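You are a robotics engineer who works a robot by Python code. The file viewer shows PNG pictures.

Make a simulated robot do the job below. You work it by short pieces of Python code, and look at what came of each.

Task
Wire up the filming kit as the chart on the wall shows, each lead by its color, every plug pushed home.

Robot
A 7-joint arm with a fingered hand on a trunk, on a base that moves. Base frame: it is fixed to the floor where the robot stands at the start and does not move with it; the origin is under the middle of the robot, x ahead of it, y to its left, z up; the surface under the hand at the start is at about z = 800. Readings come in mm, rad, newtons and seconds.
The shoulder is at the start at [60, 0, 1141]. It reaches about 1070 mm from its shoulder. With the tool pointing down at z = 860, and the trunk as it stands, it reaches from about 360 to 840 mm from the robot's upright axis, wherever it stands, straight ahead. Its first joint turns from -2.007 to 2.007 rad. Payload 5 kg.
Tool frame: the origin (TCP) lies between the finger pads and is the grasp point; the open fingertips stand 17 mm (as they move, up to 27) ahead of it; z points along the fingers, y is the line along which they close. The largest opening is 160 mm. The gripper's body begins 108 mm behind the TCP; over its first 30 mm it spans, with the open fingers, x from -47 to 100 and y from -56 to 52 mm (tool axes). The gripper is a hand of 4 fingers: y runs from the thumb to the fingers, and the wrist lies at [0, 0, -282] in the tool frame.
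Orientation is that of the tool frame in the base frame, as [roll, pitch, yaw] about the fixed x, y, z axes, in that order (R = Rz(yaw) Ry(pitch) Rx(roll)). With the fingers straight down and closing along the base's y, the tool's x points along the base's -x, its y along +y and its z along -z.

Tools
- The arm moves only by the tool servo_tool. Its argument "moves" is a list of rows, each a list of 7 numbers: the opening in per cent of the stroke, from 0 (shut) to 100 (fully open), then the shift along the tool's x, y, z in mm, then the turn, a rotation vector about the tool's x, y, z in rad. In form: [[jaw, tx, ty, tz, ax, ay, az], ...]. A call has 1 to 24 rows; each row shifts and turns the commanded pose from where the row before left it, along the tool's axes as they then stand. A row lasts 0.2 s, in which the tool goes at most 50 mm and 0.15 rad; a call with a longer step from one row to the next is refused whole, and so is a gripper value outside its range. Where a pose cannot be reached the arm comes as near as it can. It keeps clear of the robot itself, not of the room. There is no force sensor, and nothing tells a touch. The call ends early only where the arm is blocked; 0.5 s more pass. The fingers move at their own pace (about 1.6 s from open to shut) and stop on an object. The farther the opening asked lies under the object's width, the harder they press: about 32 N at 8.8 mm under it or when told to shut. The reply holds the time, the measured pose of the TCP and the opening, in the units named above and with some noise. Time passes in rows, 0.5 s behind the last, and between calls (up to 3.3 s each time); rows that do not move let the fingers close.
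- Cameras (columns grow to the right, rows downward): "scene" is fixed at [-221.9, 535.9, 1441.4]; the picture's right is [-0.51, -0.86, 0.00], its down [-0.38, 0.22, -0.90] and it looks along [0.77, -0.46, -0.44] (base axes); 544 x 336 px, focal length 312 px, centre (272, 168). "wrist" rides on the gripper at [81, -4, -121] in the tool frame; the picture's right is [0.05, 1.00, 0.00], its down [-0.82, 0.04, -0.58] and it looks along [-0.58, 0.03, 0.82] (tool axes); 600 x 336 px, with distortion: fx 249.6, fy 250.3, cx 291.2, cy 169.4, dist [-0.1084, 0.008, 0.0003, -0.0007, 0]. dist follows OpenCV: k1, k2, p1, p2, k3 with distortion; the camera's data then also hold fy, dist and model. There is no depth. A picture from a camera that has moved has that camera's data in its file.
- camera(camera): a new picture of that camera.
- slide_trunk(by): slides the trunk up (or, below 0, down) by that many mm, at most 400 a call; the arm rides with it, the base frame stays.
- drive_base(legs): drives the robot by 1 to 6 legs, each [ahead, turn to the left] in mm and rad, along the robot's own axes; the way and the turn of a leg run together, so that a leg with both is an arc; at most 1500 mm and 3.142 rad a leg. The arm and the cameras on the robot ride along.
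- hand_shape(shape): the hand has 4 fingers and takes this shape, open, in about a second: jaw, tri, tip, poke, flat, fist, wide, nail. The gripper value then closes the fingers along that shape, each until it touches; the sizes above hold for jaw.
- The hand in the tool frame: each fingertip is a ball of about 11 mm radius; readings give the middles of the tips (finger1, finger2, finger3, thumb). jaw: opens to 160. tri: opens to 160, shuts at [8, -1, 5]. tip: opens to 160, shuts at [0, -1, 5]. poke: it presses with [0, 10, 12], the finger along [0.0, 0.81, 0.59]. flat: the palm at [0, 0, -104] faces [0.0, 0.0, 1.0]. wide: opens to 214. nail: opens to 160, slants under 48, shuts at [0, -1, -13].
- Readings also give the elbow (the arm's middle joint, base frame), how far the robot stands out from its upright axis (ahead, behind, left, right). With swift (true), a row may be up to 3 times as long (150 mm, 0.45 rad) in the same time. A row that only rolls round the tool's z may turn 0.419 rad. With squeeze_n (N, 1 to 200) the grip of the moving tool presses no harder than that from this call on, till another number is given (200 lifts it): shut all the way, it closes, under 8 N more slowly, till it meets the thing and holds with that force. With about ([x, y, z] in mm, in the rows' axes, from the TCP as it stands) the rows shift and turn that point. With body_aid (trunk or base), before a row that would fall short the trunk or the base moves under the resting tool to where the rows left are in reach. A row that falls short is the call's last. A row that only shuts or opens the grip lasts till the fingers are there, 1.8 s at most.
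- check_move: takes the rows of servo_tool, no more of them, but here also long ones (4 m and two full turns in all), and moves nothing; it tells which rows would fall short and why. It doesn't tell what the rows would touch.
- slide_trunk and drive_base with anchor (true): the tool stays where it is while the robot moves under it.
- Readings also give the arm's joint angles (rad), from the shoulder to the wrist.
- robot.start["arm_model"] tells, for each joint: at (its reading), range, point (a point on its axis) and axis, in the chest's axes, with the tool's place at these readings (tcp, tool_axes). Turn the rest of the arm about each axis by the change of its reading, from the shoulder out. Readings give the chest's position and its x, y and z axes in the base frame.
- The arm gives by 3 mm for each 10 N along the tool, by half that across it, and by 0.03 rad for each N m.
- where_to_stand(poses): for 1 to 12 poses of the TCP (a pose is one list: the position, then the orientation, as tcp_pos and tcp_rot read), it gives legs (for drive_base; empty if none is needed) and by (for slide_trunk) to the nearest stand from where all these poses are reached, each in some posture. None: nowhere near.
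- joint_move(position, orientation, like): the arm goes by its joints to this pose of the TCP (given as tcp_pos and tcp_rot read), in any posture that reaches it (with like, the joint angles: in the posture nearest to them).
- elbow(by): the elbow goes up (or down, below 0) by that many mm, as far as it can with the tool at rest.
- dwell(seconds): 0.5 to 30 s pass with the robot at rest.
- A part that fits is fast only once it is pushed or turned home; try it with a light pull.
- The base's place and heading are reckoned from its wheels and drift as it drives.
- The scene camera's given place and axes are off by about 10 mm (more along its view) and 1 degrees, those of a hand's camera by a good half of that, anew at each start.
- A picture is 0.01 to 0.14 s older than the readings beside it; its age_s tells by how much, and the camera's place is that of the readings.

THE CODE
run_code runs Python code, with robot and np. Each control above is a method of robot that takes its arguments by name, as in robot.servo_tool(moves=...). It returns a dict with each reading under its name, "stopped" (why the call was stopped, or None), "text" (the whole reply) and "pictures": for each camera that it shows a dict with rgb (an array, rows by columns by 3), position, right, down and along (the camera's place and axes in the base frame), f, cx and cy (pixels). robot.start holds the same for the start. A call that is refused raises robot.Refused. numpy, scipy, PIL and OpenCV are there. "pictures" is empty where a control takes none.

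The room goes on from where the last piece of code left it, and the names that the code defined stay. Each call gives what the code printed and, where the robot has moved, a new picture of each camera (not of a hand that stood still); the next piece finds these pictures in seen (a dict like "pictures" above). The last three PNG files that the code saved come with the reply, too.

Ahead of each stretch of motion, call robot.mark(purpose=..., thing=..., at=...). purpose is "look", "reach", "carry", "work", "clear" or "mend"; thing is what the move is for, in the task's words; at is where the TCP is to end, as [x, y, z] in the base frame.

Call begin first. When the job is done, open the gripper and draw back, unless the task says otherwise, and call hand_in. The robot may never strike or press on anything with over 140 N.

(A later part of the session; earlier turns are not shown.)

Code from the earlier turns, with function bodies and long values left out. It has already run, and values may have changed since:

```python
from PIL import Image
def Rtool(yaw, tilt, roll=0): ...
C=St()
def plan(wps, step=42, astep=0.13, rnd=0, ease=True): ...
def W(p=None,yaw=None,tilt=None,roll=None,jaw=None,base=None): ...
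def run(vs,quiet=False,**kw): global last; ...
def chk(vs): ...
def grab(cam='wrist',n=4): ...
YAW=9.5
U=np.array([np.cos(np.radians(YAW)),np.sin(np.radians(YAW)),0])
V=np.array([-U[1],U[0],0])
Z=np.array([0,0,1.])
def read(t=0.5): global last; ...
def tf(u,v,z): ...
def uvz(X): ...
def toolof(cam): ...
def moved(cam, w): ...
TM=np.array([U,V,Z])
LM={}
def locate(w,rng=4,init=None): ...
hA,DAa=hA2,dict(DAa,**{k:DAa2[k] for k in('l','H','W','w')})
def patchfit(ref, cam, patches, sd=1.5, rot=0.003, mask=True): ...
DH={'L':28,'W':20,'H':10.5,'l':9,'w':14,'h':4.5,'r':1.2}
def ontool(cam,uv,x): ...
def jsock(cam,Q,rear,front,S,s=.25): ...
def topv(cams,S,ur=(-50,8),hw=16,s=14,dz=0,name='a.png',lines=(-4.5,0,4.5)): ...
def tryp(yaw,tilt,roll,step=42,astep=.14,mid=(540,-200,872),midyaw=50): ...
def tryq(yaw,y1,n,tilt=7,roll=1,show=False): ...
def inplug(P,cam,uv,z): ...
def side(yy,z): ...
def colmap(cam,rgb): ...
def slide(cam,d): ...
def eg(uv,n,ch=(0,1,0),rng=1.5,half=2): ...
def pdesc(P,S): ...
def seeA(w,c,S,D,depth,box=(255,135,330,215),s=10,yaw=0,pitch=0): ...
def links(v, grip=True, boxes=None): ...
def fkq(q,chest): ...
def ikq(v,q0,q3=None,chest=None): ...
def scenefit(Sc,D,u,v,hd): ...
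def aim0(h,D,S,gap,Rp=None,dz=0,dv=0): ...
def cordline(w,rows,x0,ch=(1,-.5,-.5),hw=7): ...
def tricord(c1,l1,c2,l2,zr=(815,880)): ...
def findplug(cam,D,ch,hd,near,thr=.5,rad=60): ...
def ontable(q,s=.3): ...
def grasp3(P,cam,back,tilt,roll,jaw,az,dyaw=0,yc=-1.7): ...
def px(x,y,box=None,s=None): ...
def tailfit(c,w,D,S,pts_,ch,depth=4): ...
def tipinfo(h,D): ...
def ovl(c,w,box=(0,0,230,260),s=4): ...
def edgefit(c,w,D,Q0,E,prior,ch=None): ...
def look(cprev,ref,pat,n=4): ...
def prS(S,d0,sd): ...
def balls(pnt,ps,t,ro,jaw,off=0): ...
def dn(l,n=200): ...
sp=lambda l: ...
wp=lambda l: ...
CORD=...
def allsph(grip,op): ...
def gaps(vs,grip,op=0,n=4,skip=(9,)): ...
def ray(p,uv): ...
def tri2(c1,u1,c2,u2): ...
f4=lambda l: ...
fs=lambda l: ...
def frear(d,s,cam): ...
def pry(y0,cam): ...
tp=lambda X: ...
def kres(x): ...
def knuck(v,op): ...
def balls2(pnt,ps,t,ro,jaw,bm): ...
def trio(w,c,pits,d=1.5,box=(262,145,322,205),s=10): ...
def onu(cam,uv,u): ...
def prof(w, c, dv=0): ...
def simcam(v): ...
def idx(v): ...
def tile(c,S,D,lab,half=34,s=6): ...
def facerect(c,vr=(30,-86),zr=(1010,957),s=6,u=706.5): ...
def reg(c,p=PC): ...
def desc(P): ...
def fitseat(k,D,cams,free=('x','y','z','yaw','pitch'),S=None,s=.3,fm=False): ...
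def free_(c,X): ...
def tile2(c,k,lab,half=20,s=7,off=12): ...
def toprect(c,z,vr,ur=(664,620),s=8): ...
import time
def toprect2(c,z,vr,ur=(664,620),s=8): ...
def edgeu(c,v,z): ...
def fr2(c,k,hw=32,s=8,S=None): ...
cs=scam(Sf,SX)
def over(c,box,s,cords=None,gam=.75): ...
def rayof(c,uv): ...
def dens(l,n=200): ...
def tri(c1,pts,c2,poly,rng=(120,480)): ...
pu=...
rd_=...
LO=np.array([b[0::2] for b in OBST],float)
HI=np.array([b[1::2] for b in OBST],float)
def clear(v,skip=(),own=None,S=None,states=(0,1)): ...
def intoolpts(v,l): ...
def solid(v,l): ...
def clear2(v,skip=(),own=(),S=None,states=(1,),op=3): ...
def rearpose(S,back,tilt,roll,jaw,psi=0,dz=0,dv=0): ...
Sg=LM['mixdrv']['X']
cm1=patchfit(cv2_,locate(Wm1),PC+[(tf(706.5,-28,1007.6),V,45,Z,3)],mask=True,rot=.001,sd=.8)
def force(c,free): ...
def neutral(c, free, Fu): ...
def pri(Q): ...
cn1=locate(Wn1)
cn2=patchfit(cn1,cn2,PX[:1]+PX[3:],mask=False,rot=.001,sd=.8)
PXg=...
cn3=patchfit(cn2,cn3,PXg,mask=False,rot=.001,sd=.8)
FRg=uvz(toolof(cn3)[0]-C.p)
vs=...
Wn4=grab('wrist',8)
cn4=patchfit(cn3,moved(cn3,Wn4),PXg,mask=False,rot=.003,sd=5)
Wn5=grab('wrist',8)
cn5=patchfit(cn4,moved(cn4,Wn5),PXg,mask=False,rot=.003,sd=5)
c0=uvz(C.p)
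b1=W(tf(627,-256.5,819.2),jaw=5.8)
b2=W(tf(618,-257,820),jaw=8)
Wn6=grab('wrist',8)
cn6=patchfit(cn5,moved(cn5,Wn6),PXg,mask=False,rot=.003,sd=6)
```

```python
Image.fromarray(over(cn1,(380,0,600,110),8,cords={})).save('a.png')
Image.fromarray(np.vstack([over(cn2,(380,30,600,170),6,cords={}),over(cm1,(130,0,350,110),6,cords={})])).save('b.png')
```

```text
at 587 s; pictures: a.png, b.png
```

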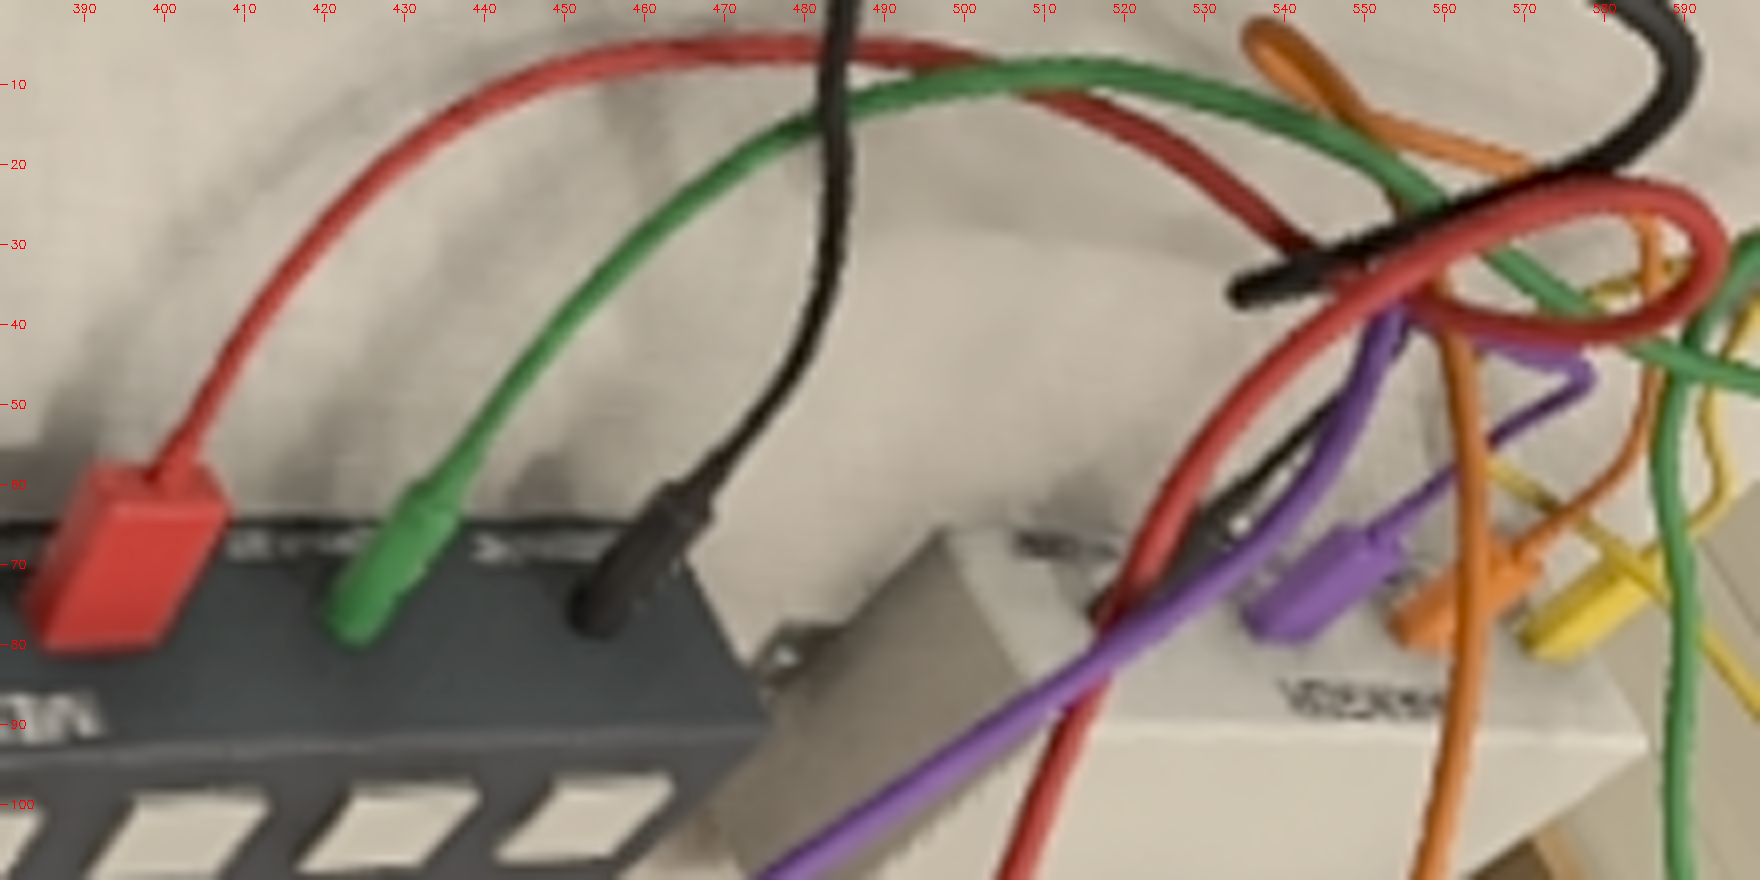

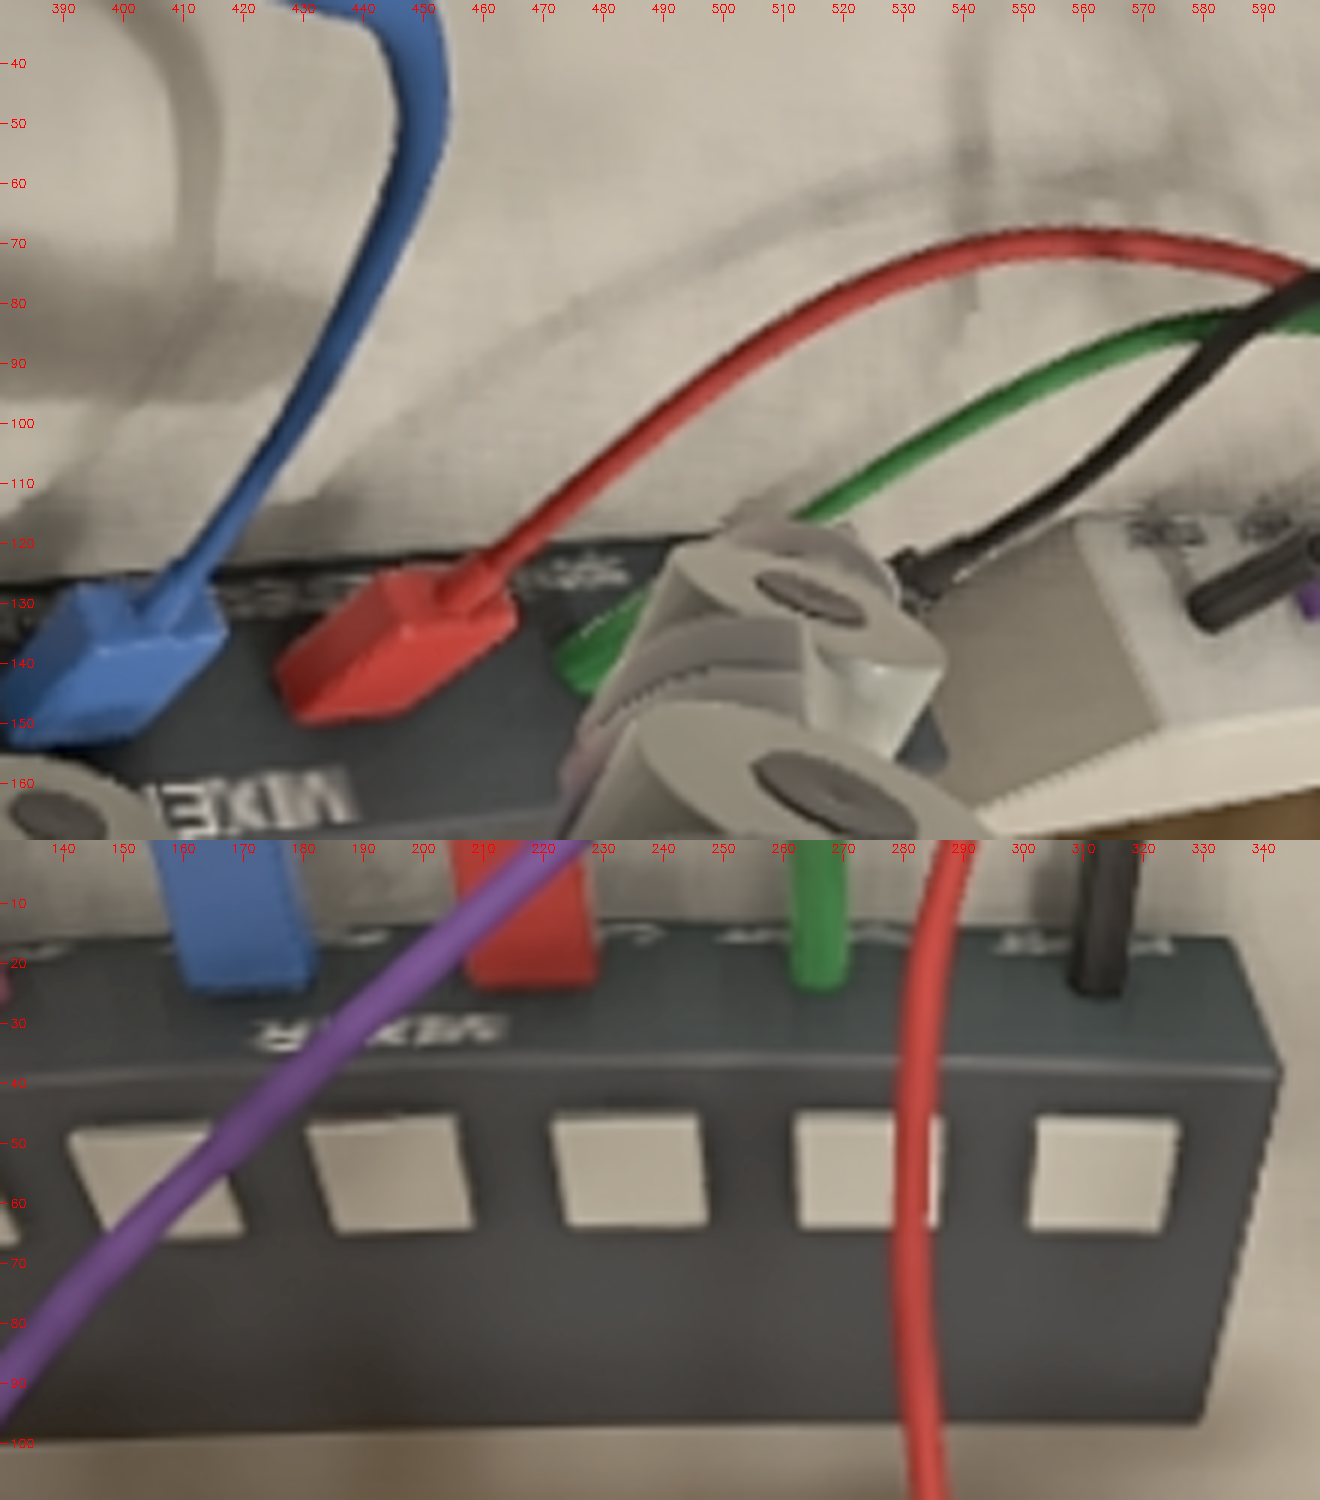

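```python
rl=tri(cn1,[(412,38),(424,24),(438,13),(455,7),(475,5)],cn2,[(465,121),(480,107),(497,93),(515,81),(535,73),(555,70),(575,71),(595,75)],rng=(220,420))
gl=tri(cn1,[(448,41),(460,28),(474,18),(486,13)],cn2,[(512,116),(530,104),(550,93),(570,85),(590,82),(599,83)],rng=(220,420))
bl=tri(cn1,[(479,45),(483,32),(484,15),(484,2)],cn2,[(542,121),(555,112),(570,99),(583,85),(598,76)],rng=(220,420))
ru=tri(cn1,[(506,108),(517,78),(526,58),(538,45),(552,36),(568,27)],cs,[(254,153),(261,159),(266,167),(269,176),(272,183),(277,190),(280,196),(281.5,201),(280,204.5),(276,207)],rng=(150,400))
pu2=tri(cn1,[(475,108),(510,86),(535,68),(548,52),(553,39)],cs,[(282,145),(283.5,150),(282.5,158),(279,168),(276,176),(274.5,183),(274.5,190),(273,196),(270,200),(256,207),(238,216)],rng=(150,400))
```

```text
(412, 38) [ 596. -113.  821.] 0.2
(424, 24) [ 581. -105.  817.] 0.1
(438, 13) [568. -94. 815.] 0.1
(455, 7) [560. -79. 816.] 0.1
(475, 5) [552. -61. 820.] 0.1
(448, 41) [597. -66. 823.] 0.1
(460, 28) [579. -63. 823.] 0.0
(474, 18) [565. -55. 824.] 0.1
(486, 13) [555. -48. 827.] 0.0
(479, 45) [600. -20. 824.] 0.1
(483, 32) [580. -31. 825.] 0.1
(484, 15) [557. -50. 828.] 0.1
(484, 2) [539. -69. 835.] 0.0
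(506, 108) [588. -50. 921.] 0.1
(517, 78) [566. -47. 903.] 0.1
(526, 58) [549. -46. 894.] 0.1
(538, 45) [536. -42. 891.] 0.1
(552, 36) [524. -36. 891.] 0.0
(568, 27) [512. -29. 891.] 0.1
(475, 108) [592. -83. 917.] 0.0
(510, 86) [570. -56. 909.] 0.1
(535, 68) [551. -39. 904.] 0.1
(548, 52) [539. -26. 894.] 0.1
(553, 39) [555.  35. 855.] 0.0
at 587 s; pictures: none, as the robot has not moved
```

```python
CORD['red']=dens(np.vstack([[678,-54,983],rd_[:4],ru[1:],[505,-10,880],[520,0,850],[545,-35,826],rl[::-1],[618,-114,824]]))
CORD['green']=dens(np.vstack([[618,-66,824],gl,[540,-20,835],[525,20,850]]))
CORD['black']=dens(np.vstack([[618,-18,824],bl,[515,-85,848],[495,-85,865],[490,-60,882],[505,-35,882],[530,-15,868]]))
CORD['purple']=dens(np.vstack([[674,-174.5,983],pu[:4],pu2[:4],[530,0,880]]))
Sb=LM['mixmon']['X']
N1,P1,R1=allsph(False,6);keys=[k for k in CORD if k!='rel_mixmon'];LB=CORD['blue'][np.linalg.norm(CORD['blue']-uvz(Sb),axis=1)>62]
LL={k:(LB if k=='blue' else CORD[k])[::3] for k in keys};LL={k:l[(l[:,1]>-330)&(l[:,1]<60)] for k,l in LL.items()};LL={k:l for k,l in LL.items() if len(l)}
def cl(v):
    X=(v[:3]+P1@Rtool(*v[3:6]).T)@TM.T
    q=np.abs(X[:,None]-(LO+HI)/2)-(HI-LO)/2;d=np.linalg.norm(np.maximum(q,0),axis=2)+np.minimum(q.max(2),0)-R1[:,None];d[:,14]=1e9;o={'hard':d.min()}
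    for k,l in LL.items(): o[k]=min((np.linalg.norm(X[:,None]-l[None],axis=2).min(1)-R1-2).min(),solid(v,l))
    return o
WT=dict(hard=6,purple=3,red=3,blue=.6,black=.6,green=1,pink=.5)
def cost(vs):
    c=0
    for v in vs:
        for k,g in cl(v).items(): c+=WT.get(k,1.5)*max(0,(6 if k=='hard' else 8)-g)**2
    return c
best=[]
for tilt in(25,30,35,40):
    for roll in(2,4,6):
        v=rearpose(Sb,29,tilt,roll,6.5,dz=-.5);best.append((round(cost([v])),tilt,roll,{k:round(g) for k,g in cl(v).items() if g<8}))
for b_ in sorted(best,key=lambda t:t[0])[:5]: print(b_)
```

```text
(676, 35, 6, {'hard': 4, 'pink': -4, 'black': -3, 'red': 3, 'purple': 0, 'rel_mixmic': -4, 'rel_mixcam': 3, 'green': 6})
(684, 40, 6, {'hard': 5, 'pink': -5, 'black': -4, 'red': 2, 'purple': 2, 'rel_mixmic': -4, 'rel_mixcam': 2, 'green': 2})
(706, 35, 4, {'hard': 4, 'pink': -3, 'black': -4, 'red': 2, 'purple': 0, 'rel_mixmic': -2, 'rel_mixcam': 2, 'green': 3})
(735, 30, 6, {'hard': 3, 'pink': -3, 'black': -2, 'red': 4, 'purple': -2, 'rel_mixmic': -3, 'rel_mixcam': 4})
(750, 40, 4, {'hard': 5, 'pink': -4, 'black': -2, 'red': 0, 'purple': 2, 'rel_mixmic': -3, 'rel_mixcam': 1, 'green': -1})
at 587 s; pictures: none, as the robot has not moved
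```

```python
N1,P1,R1=allsph(False,5)
eD=rearpose(Sb,37,33,3.5,7,dz=1.5);eA=W(tf(552,-222,958),yaw=YAW,tilt=34,roll=8,jaw=20)
def mk(x): return [W(tf(*x[i*6:i*6+3]),yaw=YAW+x[i*6+3],tilt=x[i*6+4],roll=x[i*6+5],jaw=10,base=eD) for i in range(3)]
def path(x):
    P=[eA]+mk(x)+[eD];return [a+(b-a)*s for a,b in zip(P[:-1],P[1:]) for s in(.25,.5,.75,1)]
def obj(x):
    P=path(x);L=sum(np.linalg.norm(a[:3]-b[:3])+2*np.abs(a[3:6]-b[3:6]).sum() for a,b in zip([eA]+P[:-1],P));return cost(P)+L*3
x=np.array([552,-212,895,0,34,5, 575,-200,855,0,34,4, 600,-172,835,0,33,4.]);fx=obj(x);rng=np.random.default_rng(0);t0=time.time();sg=np.tile([8,8,6,3,3,3],3)
while time.time()-t0<40:
    y=x+rng.normal(size=18)*sg*(rng.random(18)<.25)*rng.choice([1,.4]);fy=obj(y)
    if fy<fx: x,fx=y,fy
print(np.round(x.reshape(3,6)),fx)
for v in path(x): print(np.round(uvz(v[:3])),np.round(v[3:6]),{k:round(g) for k,g in cl(v).items() if g<9})
```

```text
[[ 525. -221.  898.   -4.   36.    6.]
 [ 554. -201.  846.  -14.   37.    5.]
 [ 585. -206.  832.  -14.   36.   11.]] 1744.360656851472
[ 545. -222.  943.] [ 9. 35.  8.] {}
[ 539. -221.  928.] [ 8. 35.  7.] {}
[ 532. -221.  913.] [ 7. 36.  7.] {}
[ 525. -221.  898.] [ 6. 36.  6.] {}
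[ 532. -216.  885.] [ 3. 36.  6.] {}
[ 540. -211.  872.] [ 1. 37.  6.] {'purple': 8, 'blue': 8}
[ 547. -206.  859.] [-2. 37.  5.] {'purple': 7, 'blue': 6}
[ 554. -201.  846.] [-4. 37.  5.] {'black': 6, 'blue': 8}
[ 562. -202.  842.] [-4. 37.  6.] {'blue': 6}
[ 570. -203.  839.] [-4. 37.  8.] {'blue': 6}
[ 578. -205.  835.] [-4. 36.  9.] {'blue': 9}
[ 585. -206.  832.] [-4. 36. 11.] {}
[ 592. -195.  830.] [-1. 35.  9.] {'pink': 8, 'blue': 9, 'green': 8}
[ 599. -183.  827.] [ 3. 34.  7.] {'pink': 6, 'purple': 7, 'blue': 5, 'green': 3}
[ 606. -172.  825.] [ 6. 34.  5.] {'pink': 4, 'black': 1, 'purple': 2, 'blue': 7, 'green': 3}
[ 613. -161.  822.] [10. 33.  4.] {'pink': 3, 'black': -8, 'red': 5, 'purple': -2, 'rel_mixmic': 5, 'rel_mixcam': 8, 'green': 3}
at 587 s; pictures: none, as the robot has not moved
```

```python
robot.mark(purpose='mend',thing='blue lead: plug in MIXER monitor is 1.5 mm short, push it home',at=[float(x) for x in rearpose(Sb,28.7,33,3.5,5.5)[:3]])
r1=W(tf(604,-257.5,834),jaw=14);r2=W(tf(566,-265,885),jaw=45);r3=W(tf(550,-262,940),tilt=34,roll=9,jaw=45)
vs=plan([r1,r2,r3],rnd=25,step=34);print([(np.round(uvz(v[:3])).tolist(),round(v[6])) for v in vs])
run(vs)
Wo1=grab('wrist',10);co1=locate(Wo1);print(co1['n'],uvz(toolof(co1)[0]-C.p))
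Image.fromarray(over(co1,(0,0,600,336),3)).save('a.png')
```

```text
[([608.0, -257.0, 830.0], 12), ([591.0, -260.0, 852.0], 25), ([574.0, -263.0, 875.0], 38), ([562.0, -264.0, 900.0], 45), ([554.0, -263.0, 927.0], 45), ([550.0, -262.0, 940.0], 45)]
t 588.5 tcp [585.4, -168.5, 942.2] err [-0.3  -0.87  2.2 ] roterr(mrad) [ 2. -1. -1.] w 96.0 stop None
12 [-0.91 -0.3   1.42]
at 589 s; pictures: scene, wrist, a.png
```

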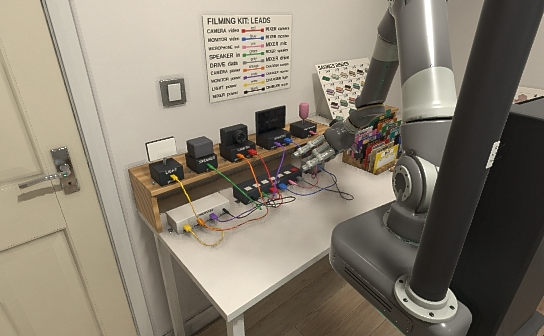

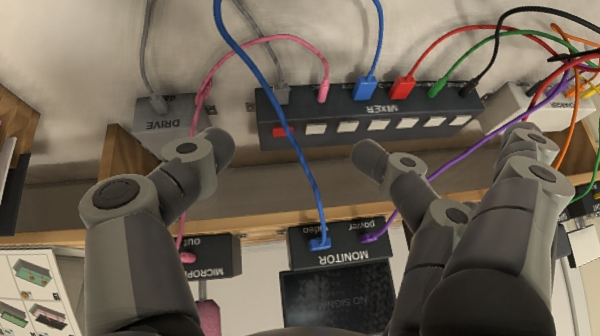

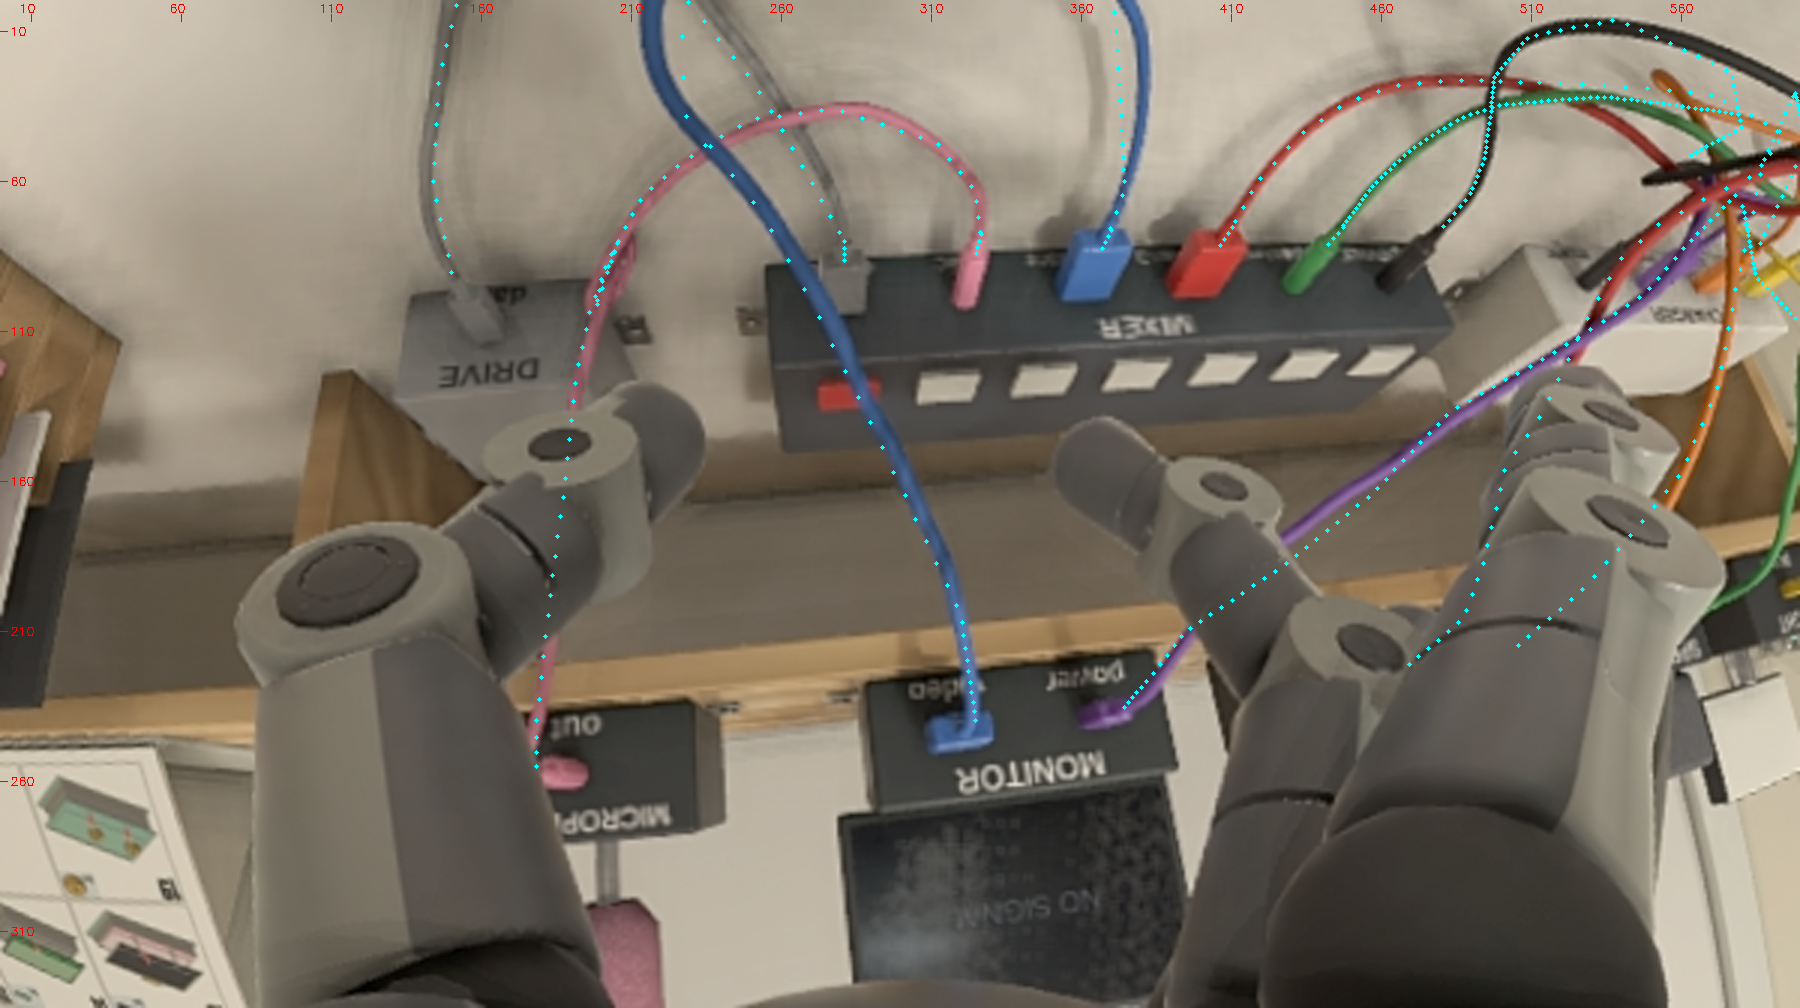

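```python
wp=mk(x);wa=W(tf(542,-226,940),yaw=YAW-1,tilt=35,roll=8,jaw=10)
vs=plan([wa,wp[0],wp[1],W(wp[1][:3]*.4+wp[2][:3]*.6,tilt=36.4,roll=8.6,base=wp[1])],rnd=15,step=26,astep=.1);chk(vs)
vs[0][6]=10;vs[1][6]=10;vs[2][6]=10
for v in vs: print(np.round(uvz(v[:3])),np.round(v[3:]),{k:round(g) for k,g in cl(v).items() if g<9})
run(vs)
Wo2=grab('wrist',10);co2=locate(Wo2);print(co2['n'],uvz(toolof(co2)[0]-C.p))
Image.fromarray(over(co2,(0,0,600,336),3)).save('a.png')
```

```text
every row is in reach
fingertips at the last pose, as now bent (base frame): [[574.0, 19.0, 851.0], [606.0, -61.0, 839.0], [624.0, 8.0, 884.0], [597.0, -153.0, 827.0]]
[ 548. -251.  940.] [ 9. 34.  9. 10.] {}
[ 542. -230.  937.] [ 8. 35.  8. 10.] {}
[ 533. -223.  918.] [ 7. 36.  7. 10.] {}
[ 528. -220.  896.] [ 5. 36.  6. 10.] {}
[ 537. -213.  876.] [ 2. 37.  6. 10.] {'blue': 9}
[ 547. -206.  858.] [-2. 37.  5. 10.] {'purple': 8, 'blue': 6}
[ 563. -202.  842.] [-4. 37.  7. 10.] {'blue': 6}
[ 573. -204.  837.] [-4. 36.  9. 10.] {'blue': 7}
t 590.8 tcp [596.1, -106.9, 837.3] err [-2.58 -0.25 -0.11] roterr(mrad) [ 1. -0. -1.] w 16.1 stop None
0 [-1.22 -0.11  0.71]
at 591 s; pictures: scene, wrist, a.png
```

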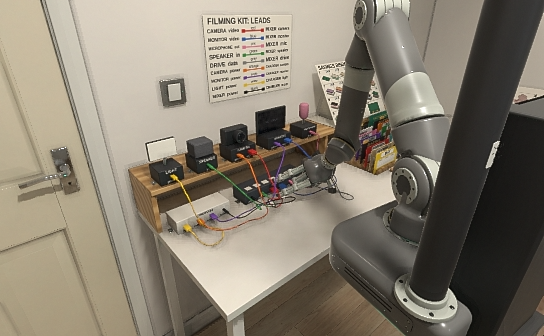

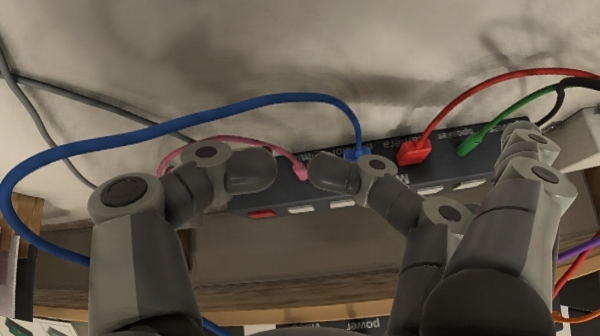

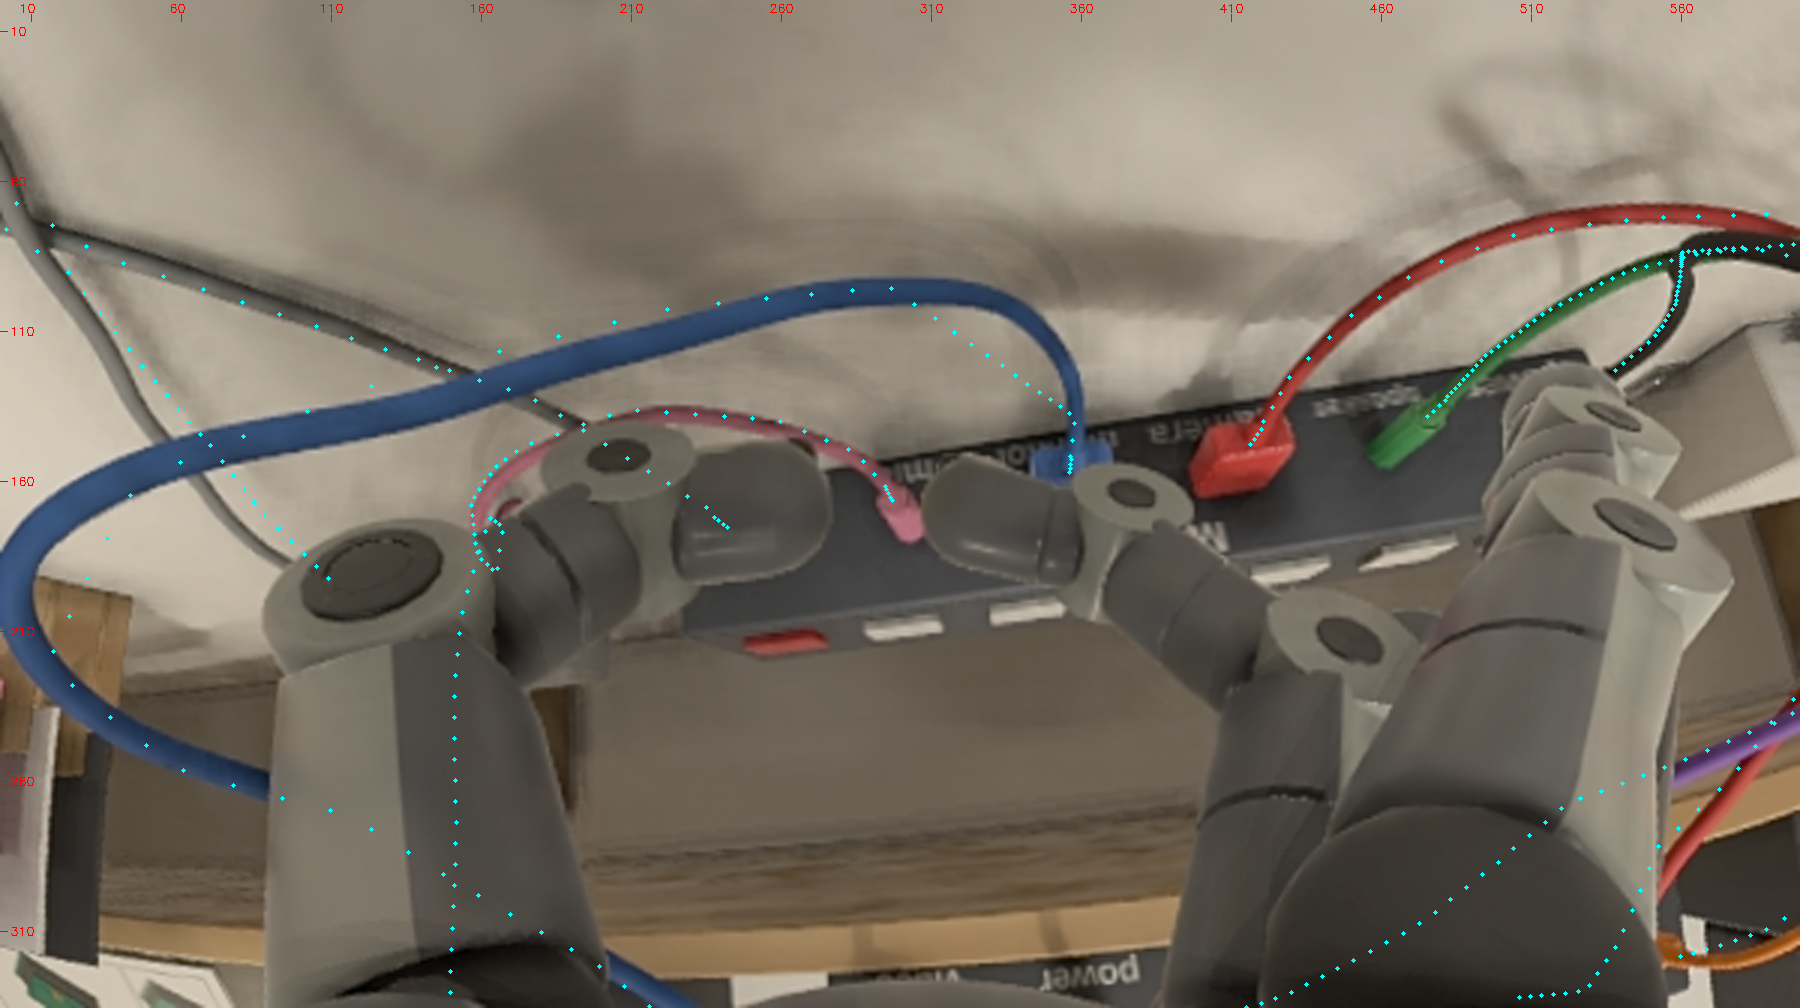

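```python
FRb=np.array([-1.5,0.3,.7])
eD=rearpose(Sb,37.5,32,4.5,7,dz=0,dv=.5);eD[:3]-=FRb@TM
e1=W(tf(595,-183,835),yaw=YAW-6,tilt=34,roll=8,jaw=9);e2=W(tf(609,-162,831),yaw=YAW,tilt=32,roll=6,jaw=8)
vs=plan([e1,e2,eD],rnd=8,step=16,astep=.07)
for v in vs: print(np.round(uvz(v[:3])),np.round(v[3:]),{k:round(g) for k,g in cl(v).items() if g<9})
```

```text
[ 578. -200.  837.] [-3. 36.  8. 10.] {'blue': 9}
[ 587. -191.  836.] [ 1. 35.  8.  9.] {'purple': 6}
[ 596. -181.  835.] [ 4. 34.  8.  9.] {'purple': 1, 'blue': 8}
[ 603. -170.  833.] [ 7. 33.  7.  8.] {'black': 5, 'purple': -5}
[ 611. -161.  827.] [ 9. 32.  5.  8.] {'pink': 5, 'black': -4, 'purple': -5, 'rel_mixmic': 8, 'green': 9}
[ 614. -160.  820.] [10. 32.  4.  7.] {'pink': 0, 'black': -8, 'red': 4, 'purple': -1, 'rel_mixmic': 3, 'rel_mixcam': 6, 'green': 4}
at 591 s; pictures: none, as the robot has not moved
```

```python
run(vs)
Wo3=grab('wrist',2);Wo3=grab('wrist',8)
PXb=[(tf(676,-176,852.6),V,14,U,14),(tf(676,-138,852.6),V,14,U,14),(tf(676,-214,852.6),V,14,U,14),(tf(655.9,-150,848),V,30,Z,3),(tf(655.9,-140,840),V,18,Z,6)]
co3=patchfit(co1,locate(Wo3),PXb,mask=True,rot=.001,sd=.8);print(co3['ncc'],co3['dev']);FRb=uvz(toolof(co3)[0]-C.p);print(FRb,uvz(toolof(co3)[0]))
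DHs=dict(DH,L=28.5,W=20.3,H=10.8)
Image.fromarray(tile(co3,Sb,DHs,'now',40,9)).save('a.png')
```

```text
t 592.5 tcp [631.7, -59.0, 820.8] err [-0.7  -2.22  0.52] roterr(mrad) [ 1.  1. -1.] w 10.5 stop None
[0.85, 0.87, 0.81, 0.48, 0.59] [ 0.19  0.47 -0.45]
[-0.54 -1.08  0.25] [ 613.82 -161.46  820.53]
at 592 s; pictures: scene, wrist, a.png
```

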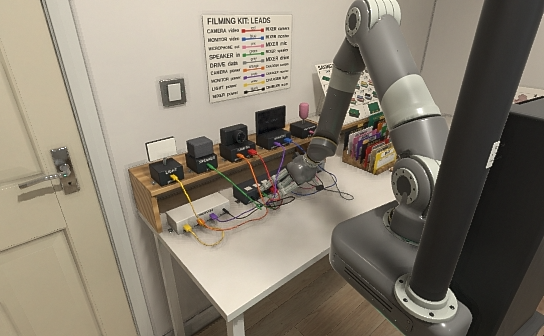

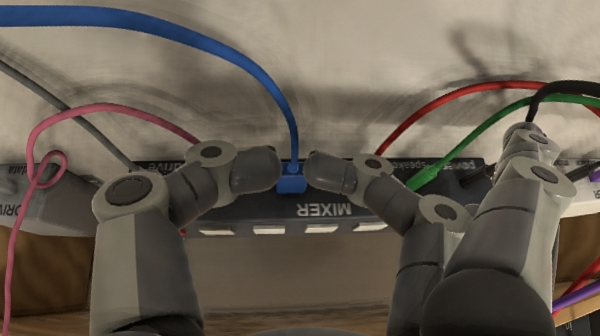

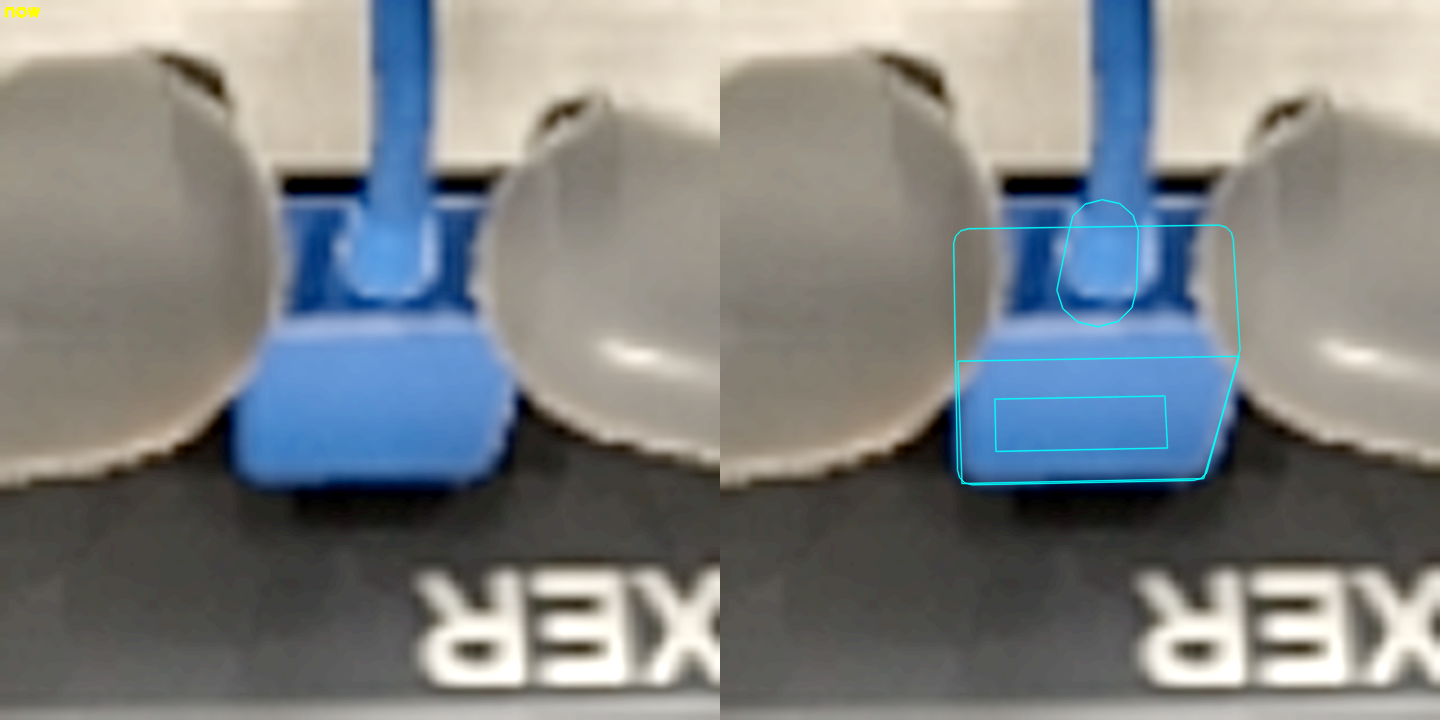

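```python
c0=uvz(C.p)
run([W(tf(*(c0+d_)),jaw=6.5) for d_ in ([4,.5,0],[8,.5,.4],[11,.3,1.6],[14,.1,2.6],[17,0,2.8])])
Wo4=grab('wrist',8);co4=patchfit(co3,moved(co3,Wo4),PXb,mask=False,rot=.003,sd=6);print(co4['ncc'],uvz(toolof(co4)[0]),np.round(uvz(np.array(last['tcp_pos'])),1));force(co4,FRb)
Image.fromarray(tile(co4,Sb,DHs,'now',40,9)).save('a.png')
```

```text
t 593.8 tcp [640.1, -57.3, 823.5] err [-9.07 -3.32  0.42] roterr(mrad) [ -0.   9. -14.] w 11.0 stop None
[0.96, 0.96, 0.97, 0.91, 0.94] [ 621.68 -162.83  822.78] [ 621.9 -162.2  823.5]
force on plug (u,v,z) [53.  8. 16.]
at 594 s; pictures: scene, wrist, a.png
```

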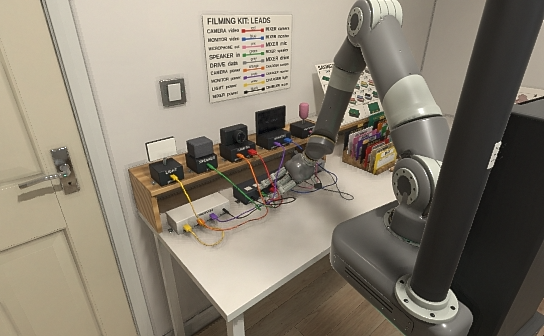

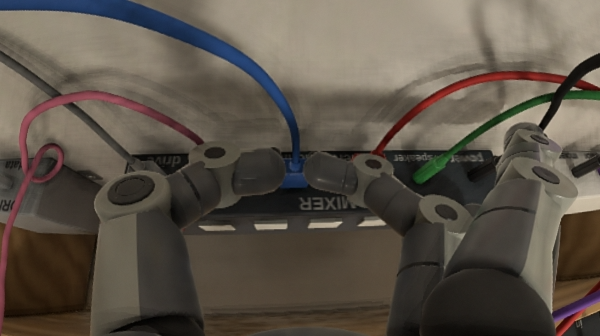

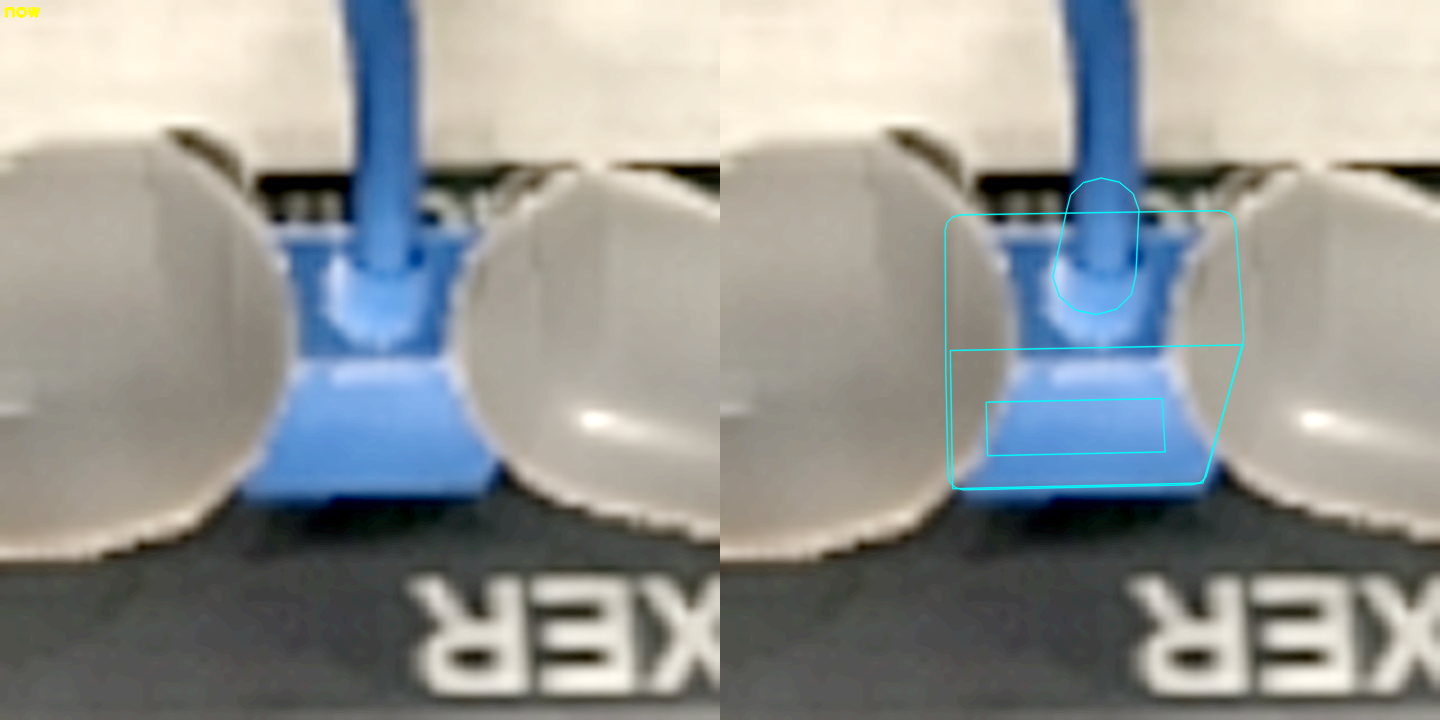

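```python
c0=uvz(C.p)
run([W(tf(*(c0+d_))) for d_ in ([.5,-.4,-1],[1,-.9,-2],[1.5,-.5,-2.8])])
Wo5=grab('wrist',8);co5=patchfit(co4,moved(co4,Wo5),PXb,mask=False,rot=.003,sd=6);print(co5['ncc'],uvz(toolof(co5)[0]),np.round(uvz(np.array(last['tcp_pos'])),1));force(co5,FRb);print(last['fingertips'])
Image.fromarray(tile(co5,Sb,DHs,'now',40,9)).save('a.png')
```

```text
t 595.1 tcp [640.4, -57.1, 820.9] err [-10.33  -2.88   0.62] roterr(mrad) [ -1.   5. -13.] w 10.8 stop None
[0.98, 0.95, 0.96, 0.89, 0.92] [ 621.44 -162.93  821.46] [ 622.2 -162.   820.9]
force on plug (u,v,z) [61.  5. 12.]
[[30.1, 125.3, -15.4], [0.6, 16.2, -12.2], [-29.9, 124.8, -14.9], [0.0, -17.1, -14.7]]
at 595 s; pictures: scene, wrist, a.png
```

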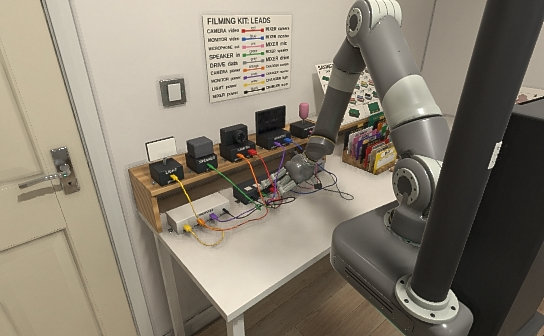

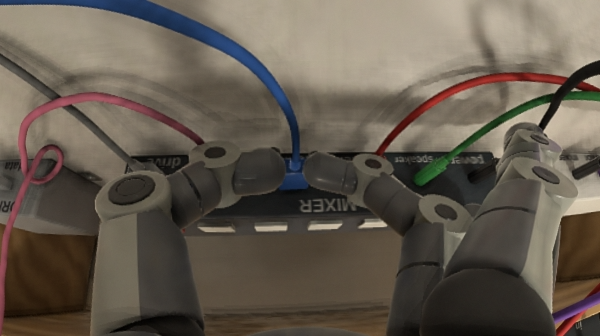

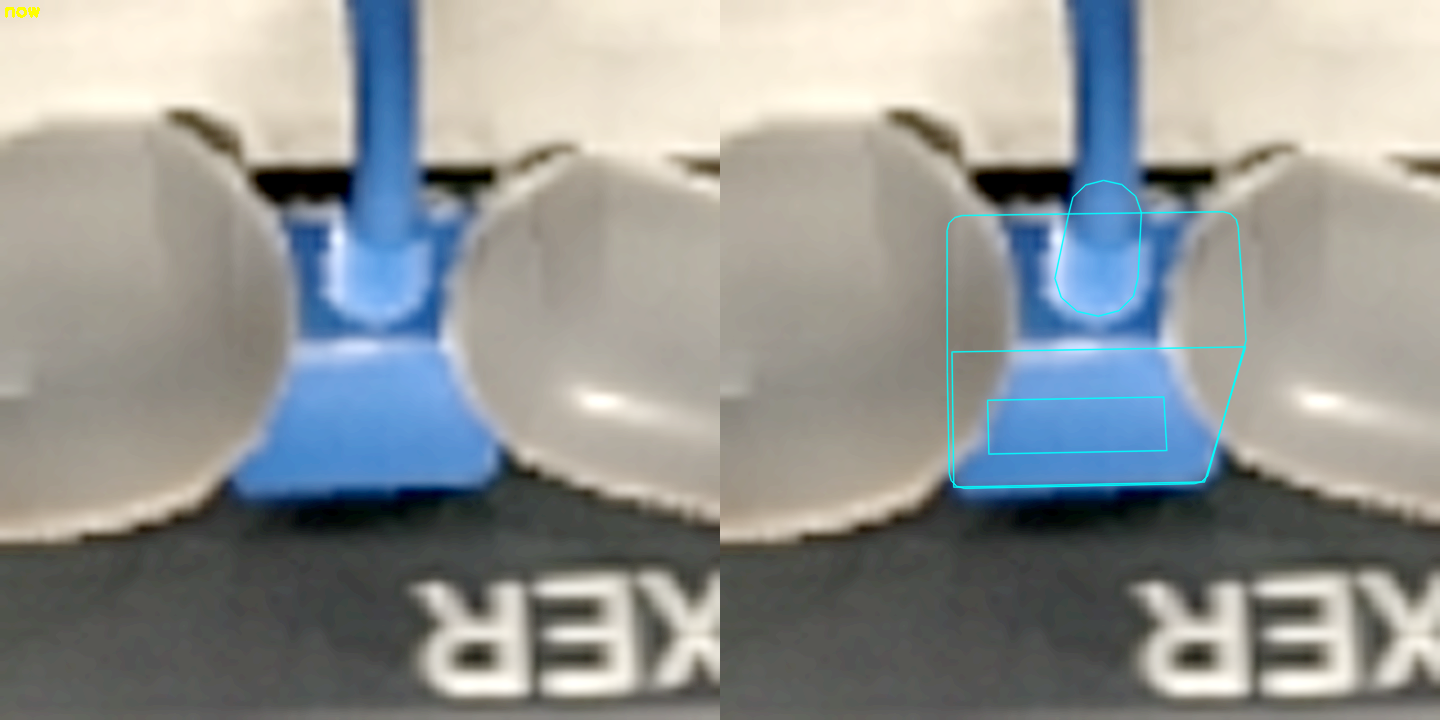

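```python
Sc=LM['mixcam']['X']
LR=CORD['red'][np.linalg.norm(CORD['red']-uvz(Sc),axis=1)>62]
def cl2(v,skip=15,own='red',rel='rel_mixcam',S=Sc):
    X=(v[:3]+P1@Rtool(*v[3:6]).T)@TM.T
    q=np.abs(X[:,None]-(LO+HI)/2)-(HI-LO)/2;d=np.linalg.norm(np.maximum(q,0),axis=2)+np.minimum(q.max(2),0)-R1[:,None];d[:,skip]=1e9;i,j=np.unravel_index(d.argmin(),d.shape);o={'hard':(round(d.min()),N1[i],int(j))}
    for k,l in CORD.items():
        if k==rel: continue
        if k==own: l=l[np.linalg.norm(l-uvz(S),axis=1)>62]
        dd=np.linalg.norm(X[:,None]-l[None,::2],axis=2).min(1)-R1-2;g=min((round(dd.min()),N1[dd.argmin()]),(round(solid(v,l)),'body'))
        if g[0]<5: o[k]=g
    return o
for tilt,roll,psi in((32,4,0),(38,4,0),(45,4,0),(45,4,-4),(38,8,0),(25,3,0),(52,4,0)):
    v=rearpose(Sc,29,tilt,roll,6.5,psi=psi);print(tilt,roll,psi,cl2(v))
    T=intoolpts(v,CORD['purple']);print('      purple',np.round(T[(np.abs(T[:,0])<60)][::12]).astype(int).tolist());T=intoolpts(v,CORD['red'][:90]);print('      red',np.round(T[(np.abs(T[:,0])<60)][::8]).astype(int).tolist())
```

```text
32 4 0 {'hard': (3, 'th+', 14), 'red': (-4, 'f3k2+'), 'purple': (-5, 'f3b'), 'rel_mixmon': (-2, 'thk1'), 'rel_mixspk': (2, 'f2k1'), 'blue': (-2, 'thk1'), 'green': (3, 'f2k1')}
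      purple [[-60, -3, -110], [-50, 8, -107], [-40, 19, -103], [-30, 30, -98], [-20, 42, -96], [-9, 53, -98], [1, 64, -99], [13, 74, -102], [25, 84, -102], [36, 95, -99], [44, 107, -95]]
      red [[-58, 65, -104], [-42, 65, -99], [-25, 69, -98], [-8, 71, -96], [10, 71, -95], [27, 72, -97], [42, 78, -102]]
38 4 0 {'hard': (4, 'th+', 14), 'red': (-4, 'f3k2+'), 'purple': (-12, 'f3b'), 'rel_mixmon': (-3, 'thk1'), 'rel_mixspk': (1, 'f2k1'), 'blue': (-3, 'thk1'), 'green': (1, 'f2k1')}
      purple [[-60, 9, -102], [-50, 20, -98], [-39, 31, -95], [-29, 43, -94], [-19, 54, -97], [-8, 65, -100], [3, 75, -103], [15, 85, -105], [26, 96, -103], [35, 108, -99]]
      red [[-58, 65, -96], [-41, 68, -95], [-24, 70, -96], [-7, 71, -96], [10, 72, -98], [26, 75, -103], [39, 83, -112]]
45 4 0 {'hard': (5, 'th+', 14), 'black': (4, 'body'), 'red': (-5, 'f3k2+'), 'purple': (-12, 'f3b'), 'rel_mixmon': (-3, 'thk1'), 'rel_mixspk': (0, 'f2k1'), 'blue': (-5, 'thk1'), 'green': (-1, 'f2k1')}
      purple [[-59, 22, -92], [-49, 33, -90], [-39, 45, -92], [-29, 56, -95], [-19, 67, -100], [-8, 77, -105], [4, 87, -106], [15, 98, -106], [24, 110, -103]]
      red [[-59, 66, -89], [-42, 70, -92], [-25, 71, -94], [-8, 71, -98], [8, 73, -104], [20, 80, -113]]
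45 4 -4 {'hard': (4, 'f2k1', 16), 'black': (-2, 'body'), 'red': (-6, 'f3k2+'), 'purple': (-16, 'f3b'), 'rel_mixmon': (0, 'thk1'), 'rel_mixspk': (-2, 'f2k1'), 'blue': (-4, 'thk1'), 'green': (-2, 'f2k1')}
      purple [[-60, 19, -93], [-48, 30, -91], [-38, 41, -93], [-27, 51, -98], [-17, 62, -102], [-5, 71, -108], [7, 80, -111], [18, 90, -111], [28, 102, -109]]
      red [[-58, 64, -92], [-41, 67, -95], [-24, 67, -97], [-7, 67, -101], [9, 67, -106], [22, 72, -116]]
38 8 0 {'hard': (3, 'th+', 14), 'red': (-3, 'f3k2+'), 'purple': (-10, 'f3b'), 'rel_mixmon': (-5, 'thk1'), 'rel_mixspk': (4, 'f2k1'), 'blue': (-6, 'thk1'), 'green': (4, 'f2k1')}
      purple [[-59, 17, -101], [-48, 27, -97], [-38, 38, -93], [-27, 49, -92], [-16, 60, -94], [-5, 71, -96], [7, 80, -99], [19, 90, -100], [31, 100, -97], [40, 112, -93]]
      red [[-59, 73, -93], [-42, 74, -91], [-25, 76, -91], [-8, 76, -92], [9, 76, -93], [26, 78, -98], [39, 85, -105]]
25 3 0 {'hard': (2, 'th+', 14), 'red': (-5, 'f1k2+'), 'purple': (-10, 'body'), 'rel_mixmon': (-1, 'thk1'), 'rel_mixspk': (3, 'f2k1'), 'blue': (0, 'thk1'), 'green': (3, 'f2k1')}
      purple [[-60, -21, -120], [-49, -9, -117], [-40, 2, -113], [-30, 14, -108], [-21, 25, -102], [-12, 36, -98], [-1, 48, -98], [9, 59, -98], [21, 70, -99], [33, 80, -100], [45, 89, -96], [52, 102, -91], [60, 115, -86]]
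      red [[-59, 64, -117], [-43, 63, -110], [-28, 64, -103], [-11, 68, -100], [6, 69, -97], [23, 70, -94], [40, 72, -93], [55, 78, -97]]
52 4 0 {'hard': (1, 'f1', 9), 'black': (-9, 'body'), 'red': (-5, 'f3k2+'), 'purple': (-9, 'f3k2+'), 'rel_mixmon': (-3, 'thk1'), 'rel_mixspk': (-1, 'f2k1'), 'blue': (-7, 'thk1'), 'green': (-5, 'f1k2')}
      purple [[-59, 33, -84], [-50, 45, -87], [-40, 56, -92], [-31, 67, -97], [-20, 77, -104], [-9, 87, -107], [2, 98, -107], [11, 110, -106]]
      red [[-59, 69, -85], [-43, 70, -90], [-26, 71, -94], [-10, 72, -101], [3, 77, -111]]
at 595 s; pictures: none, as the robot has not moved
```

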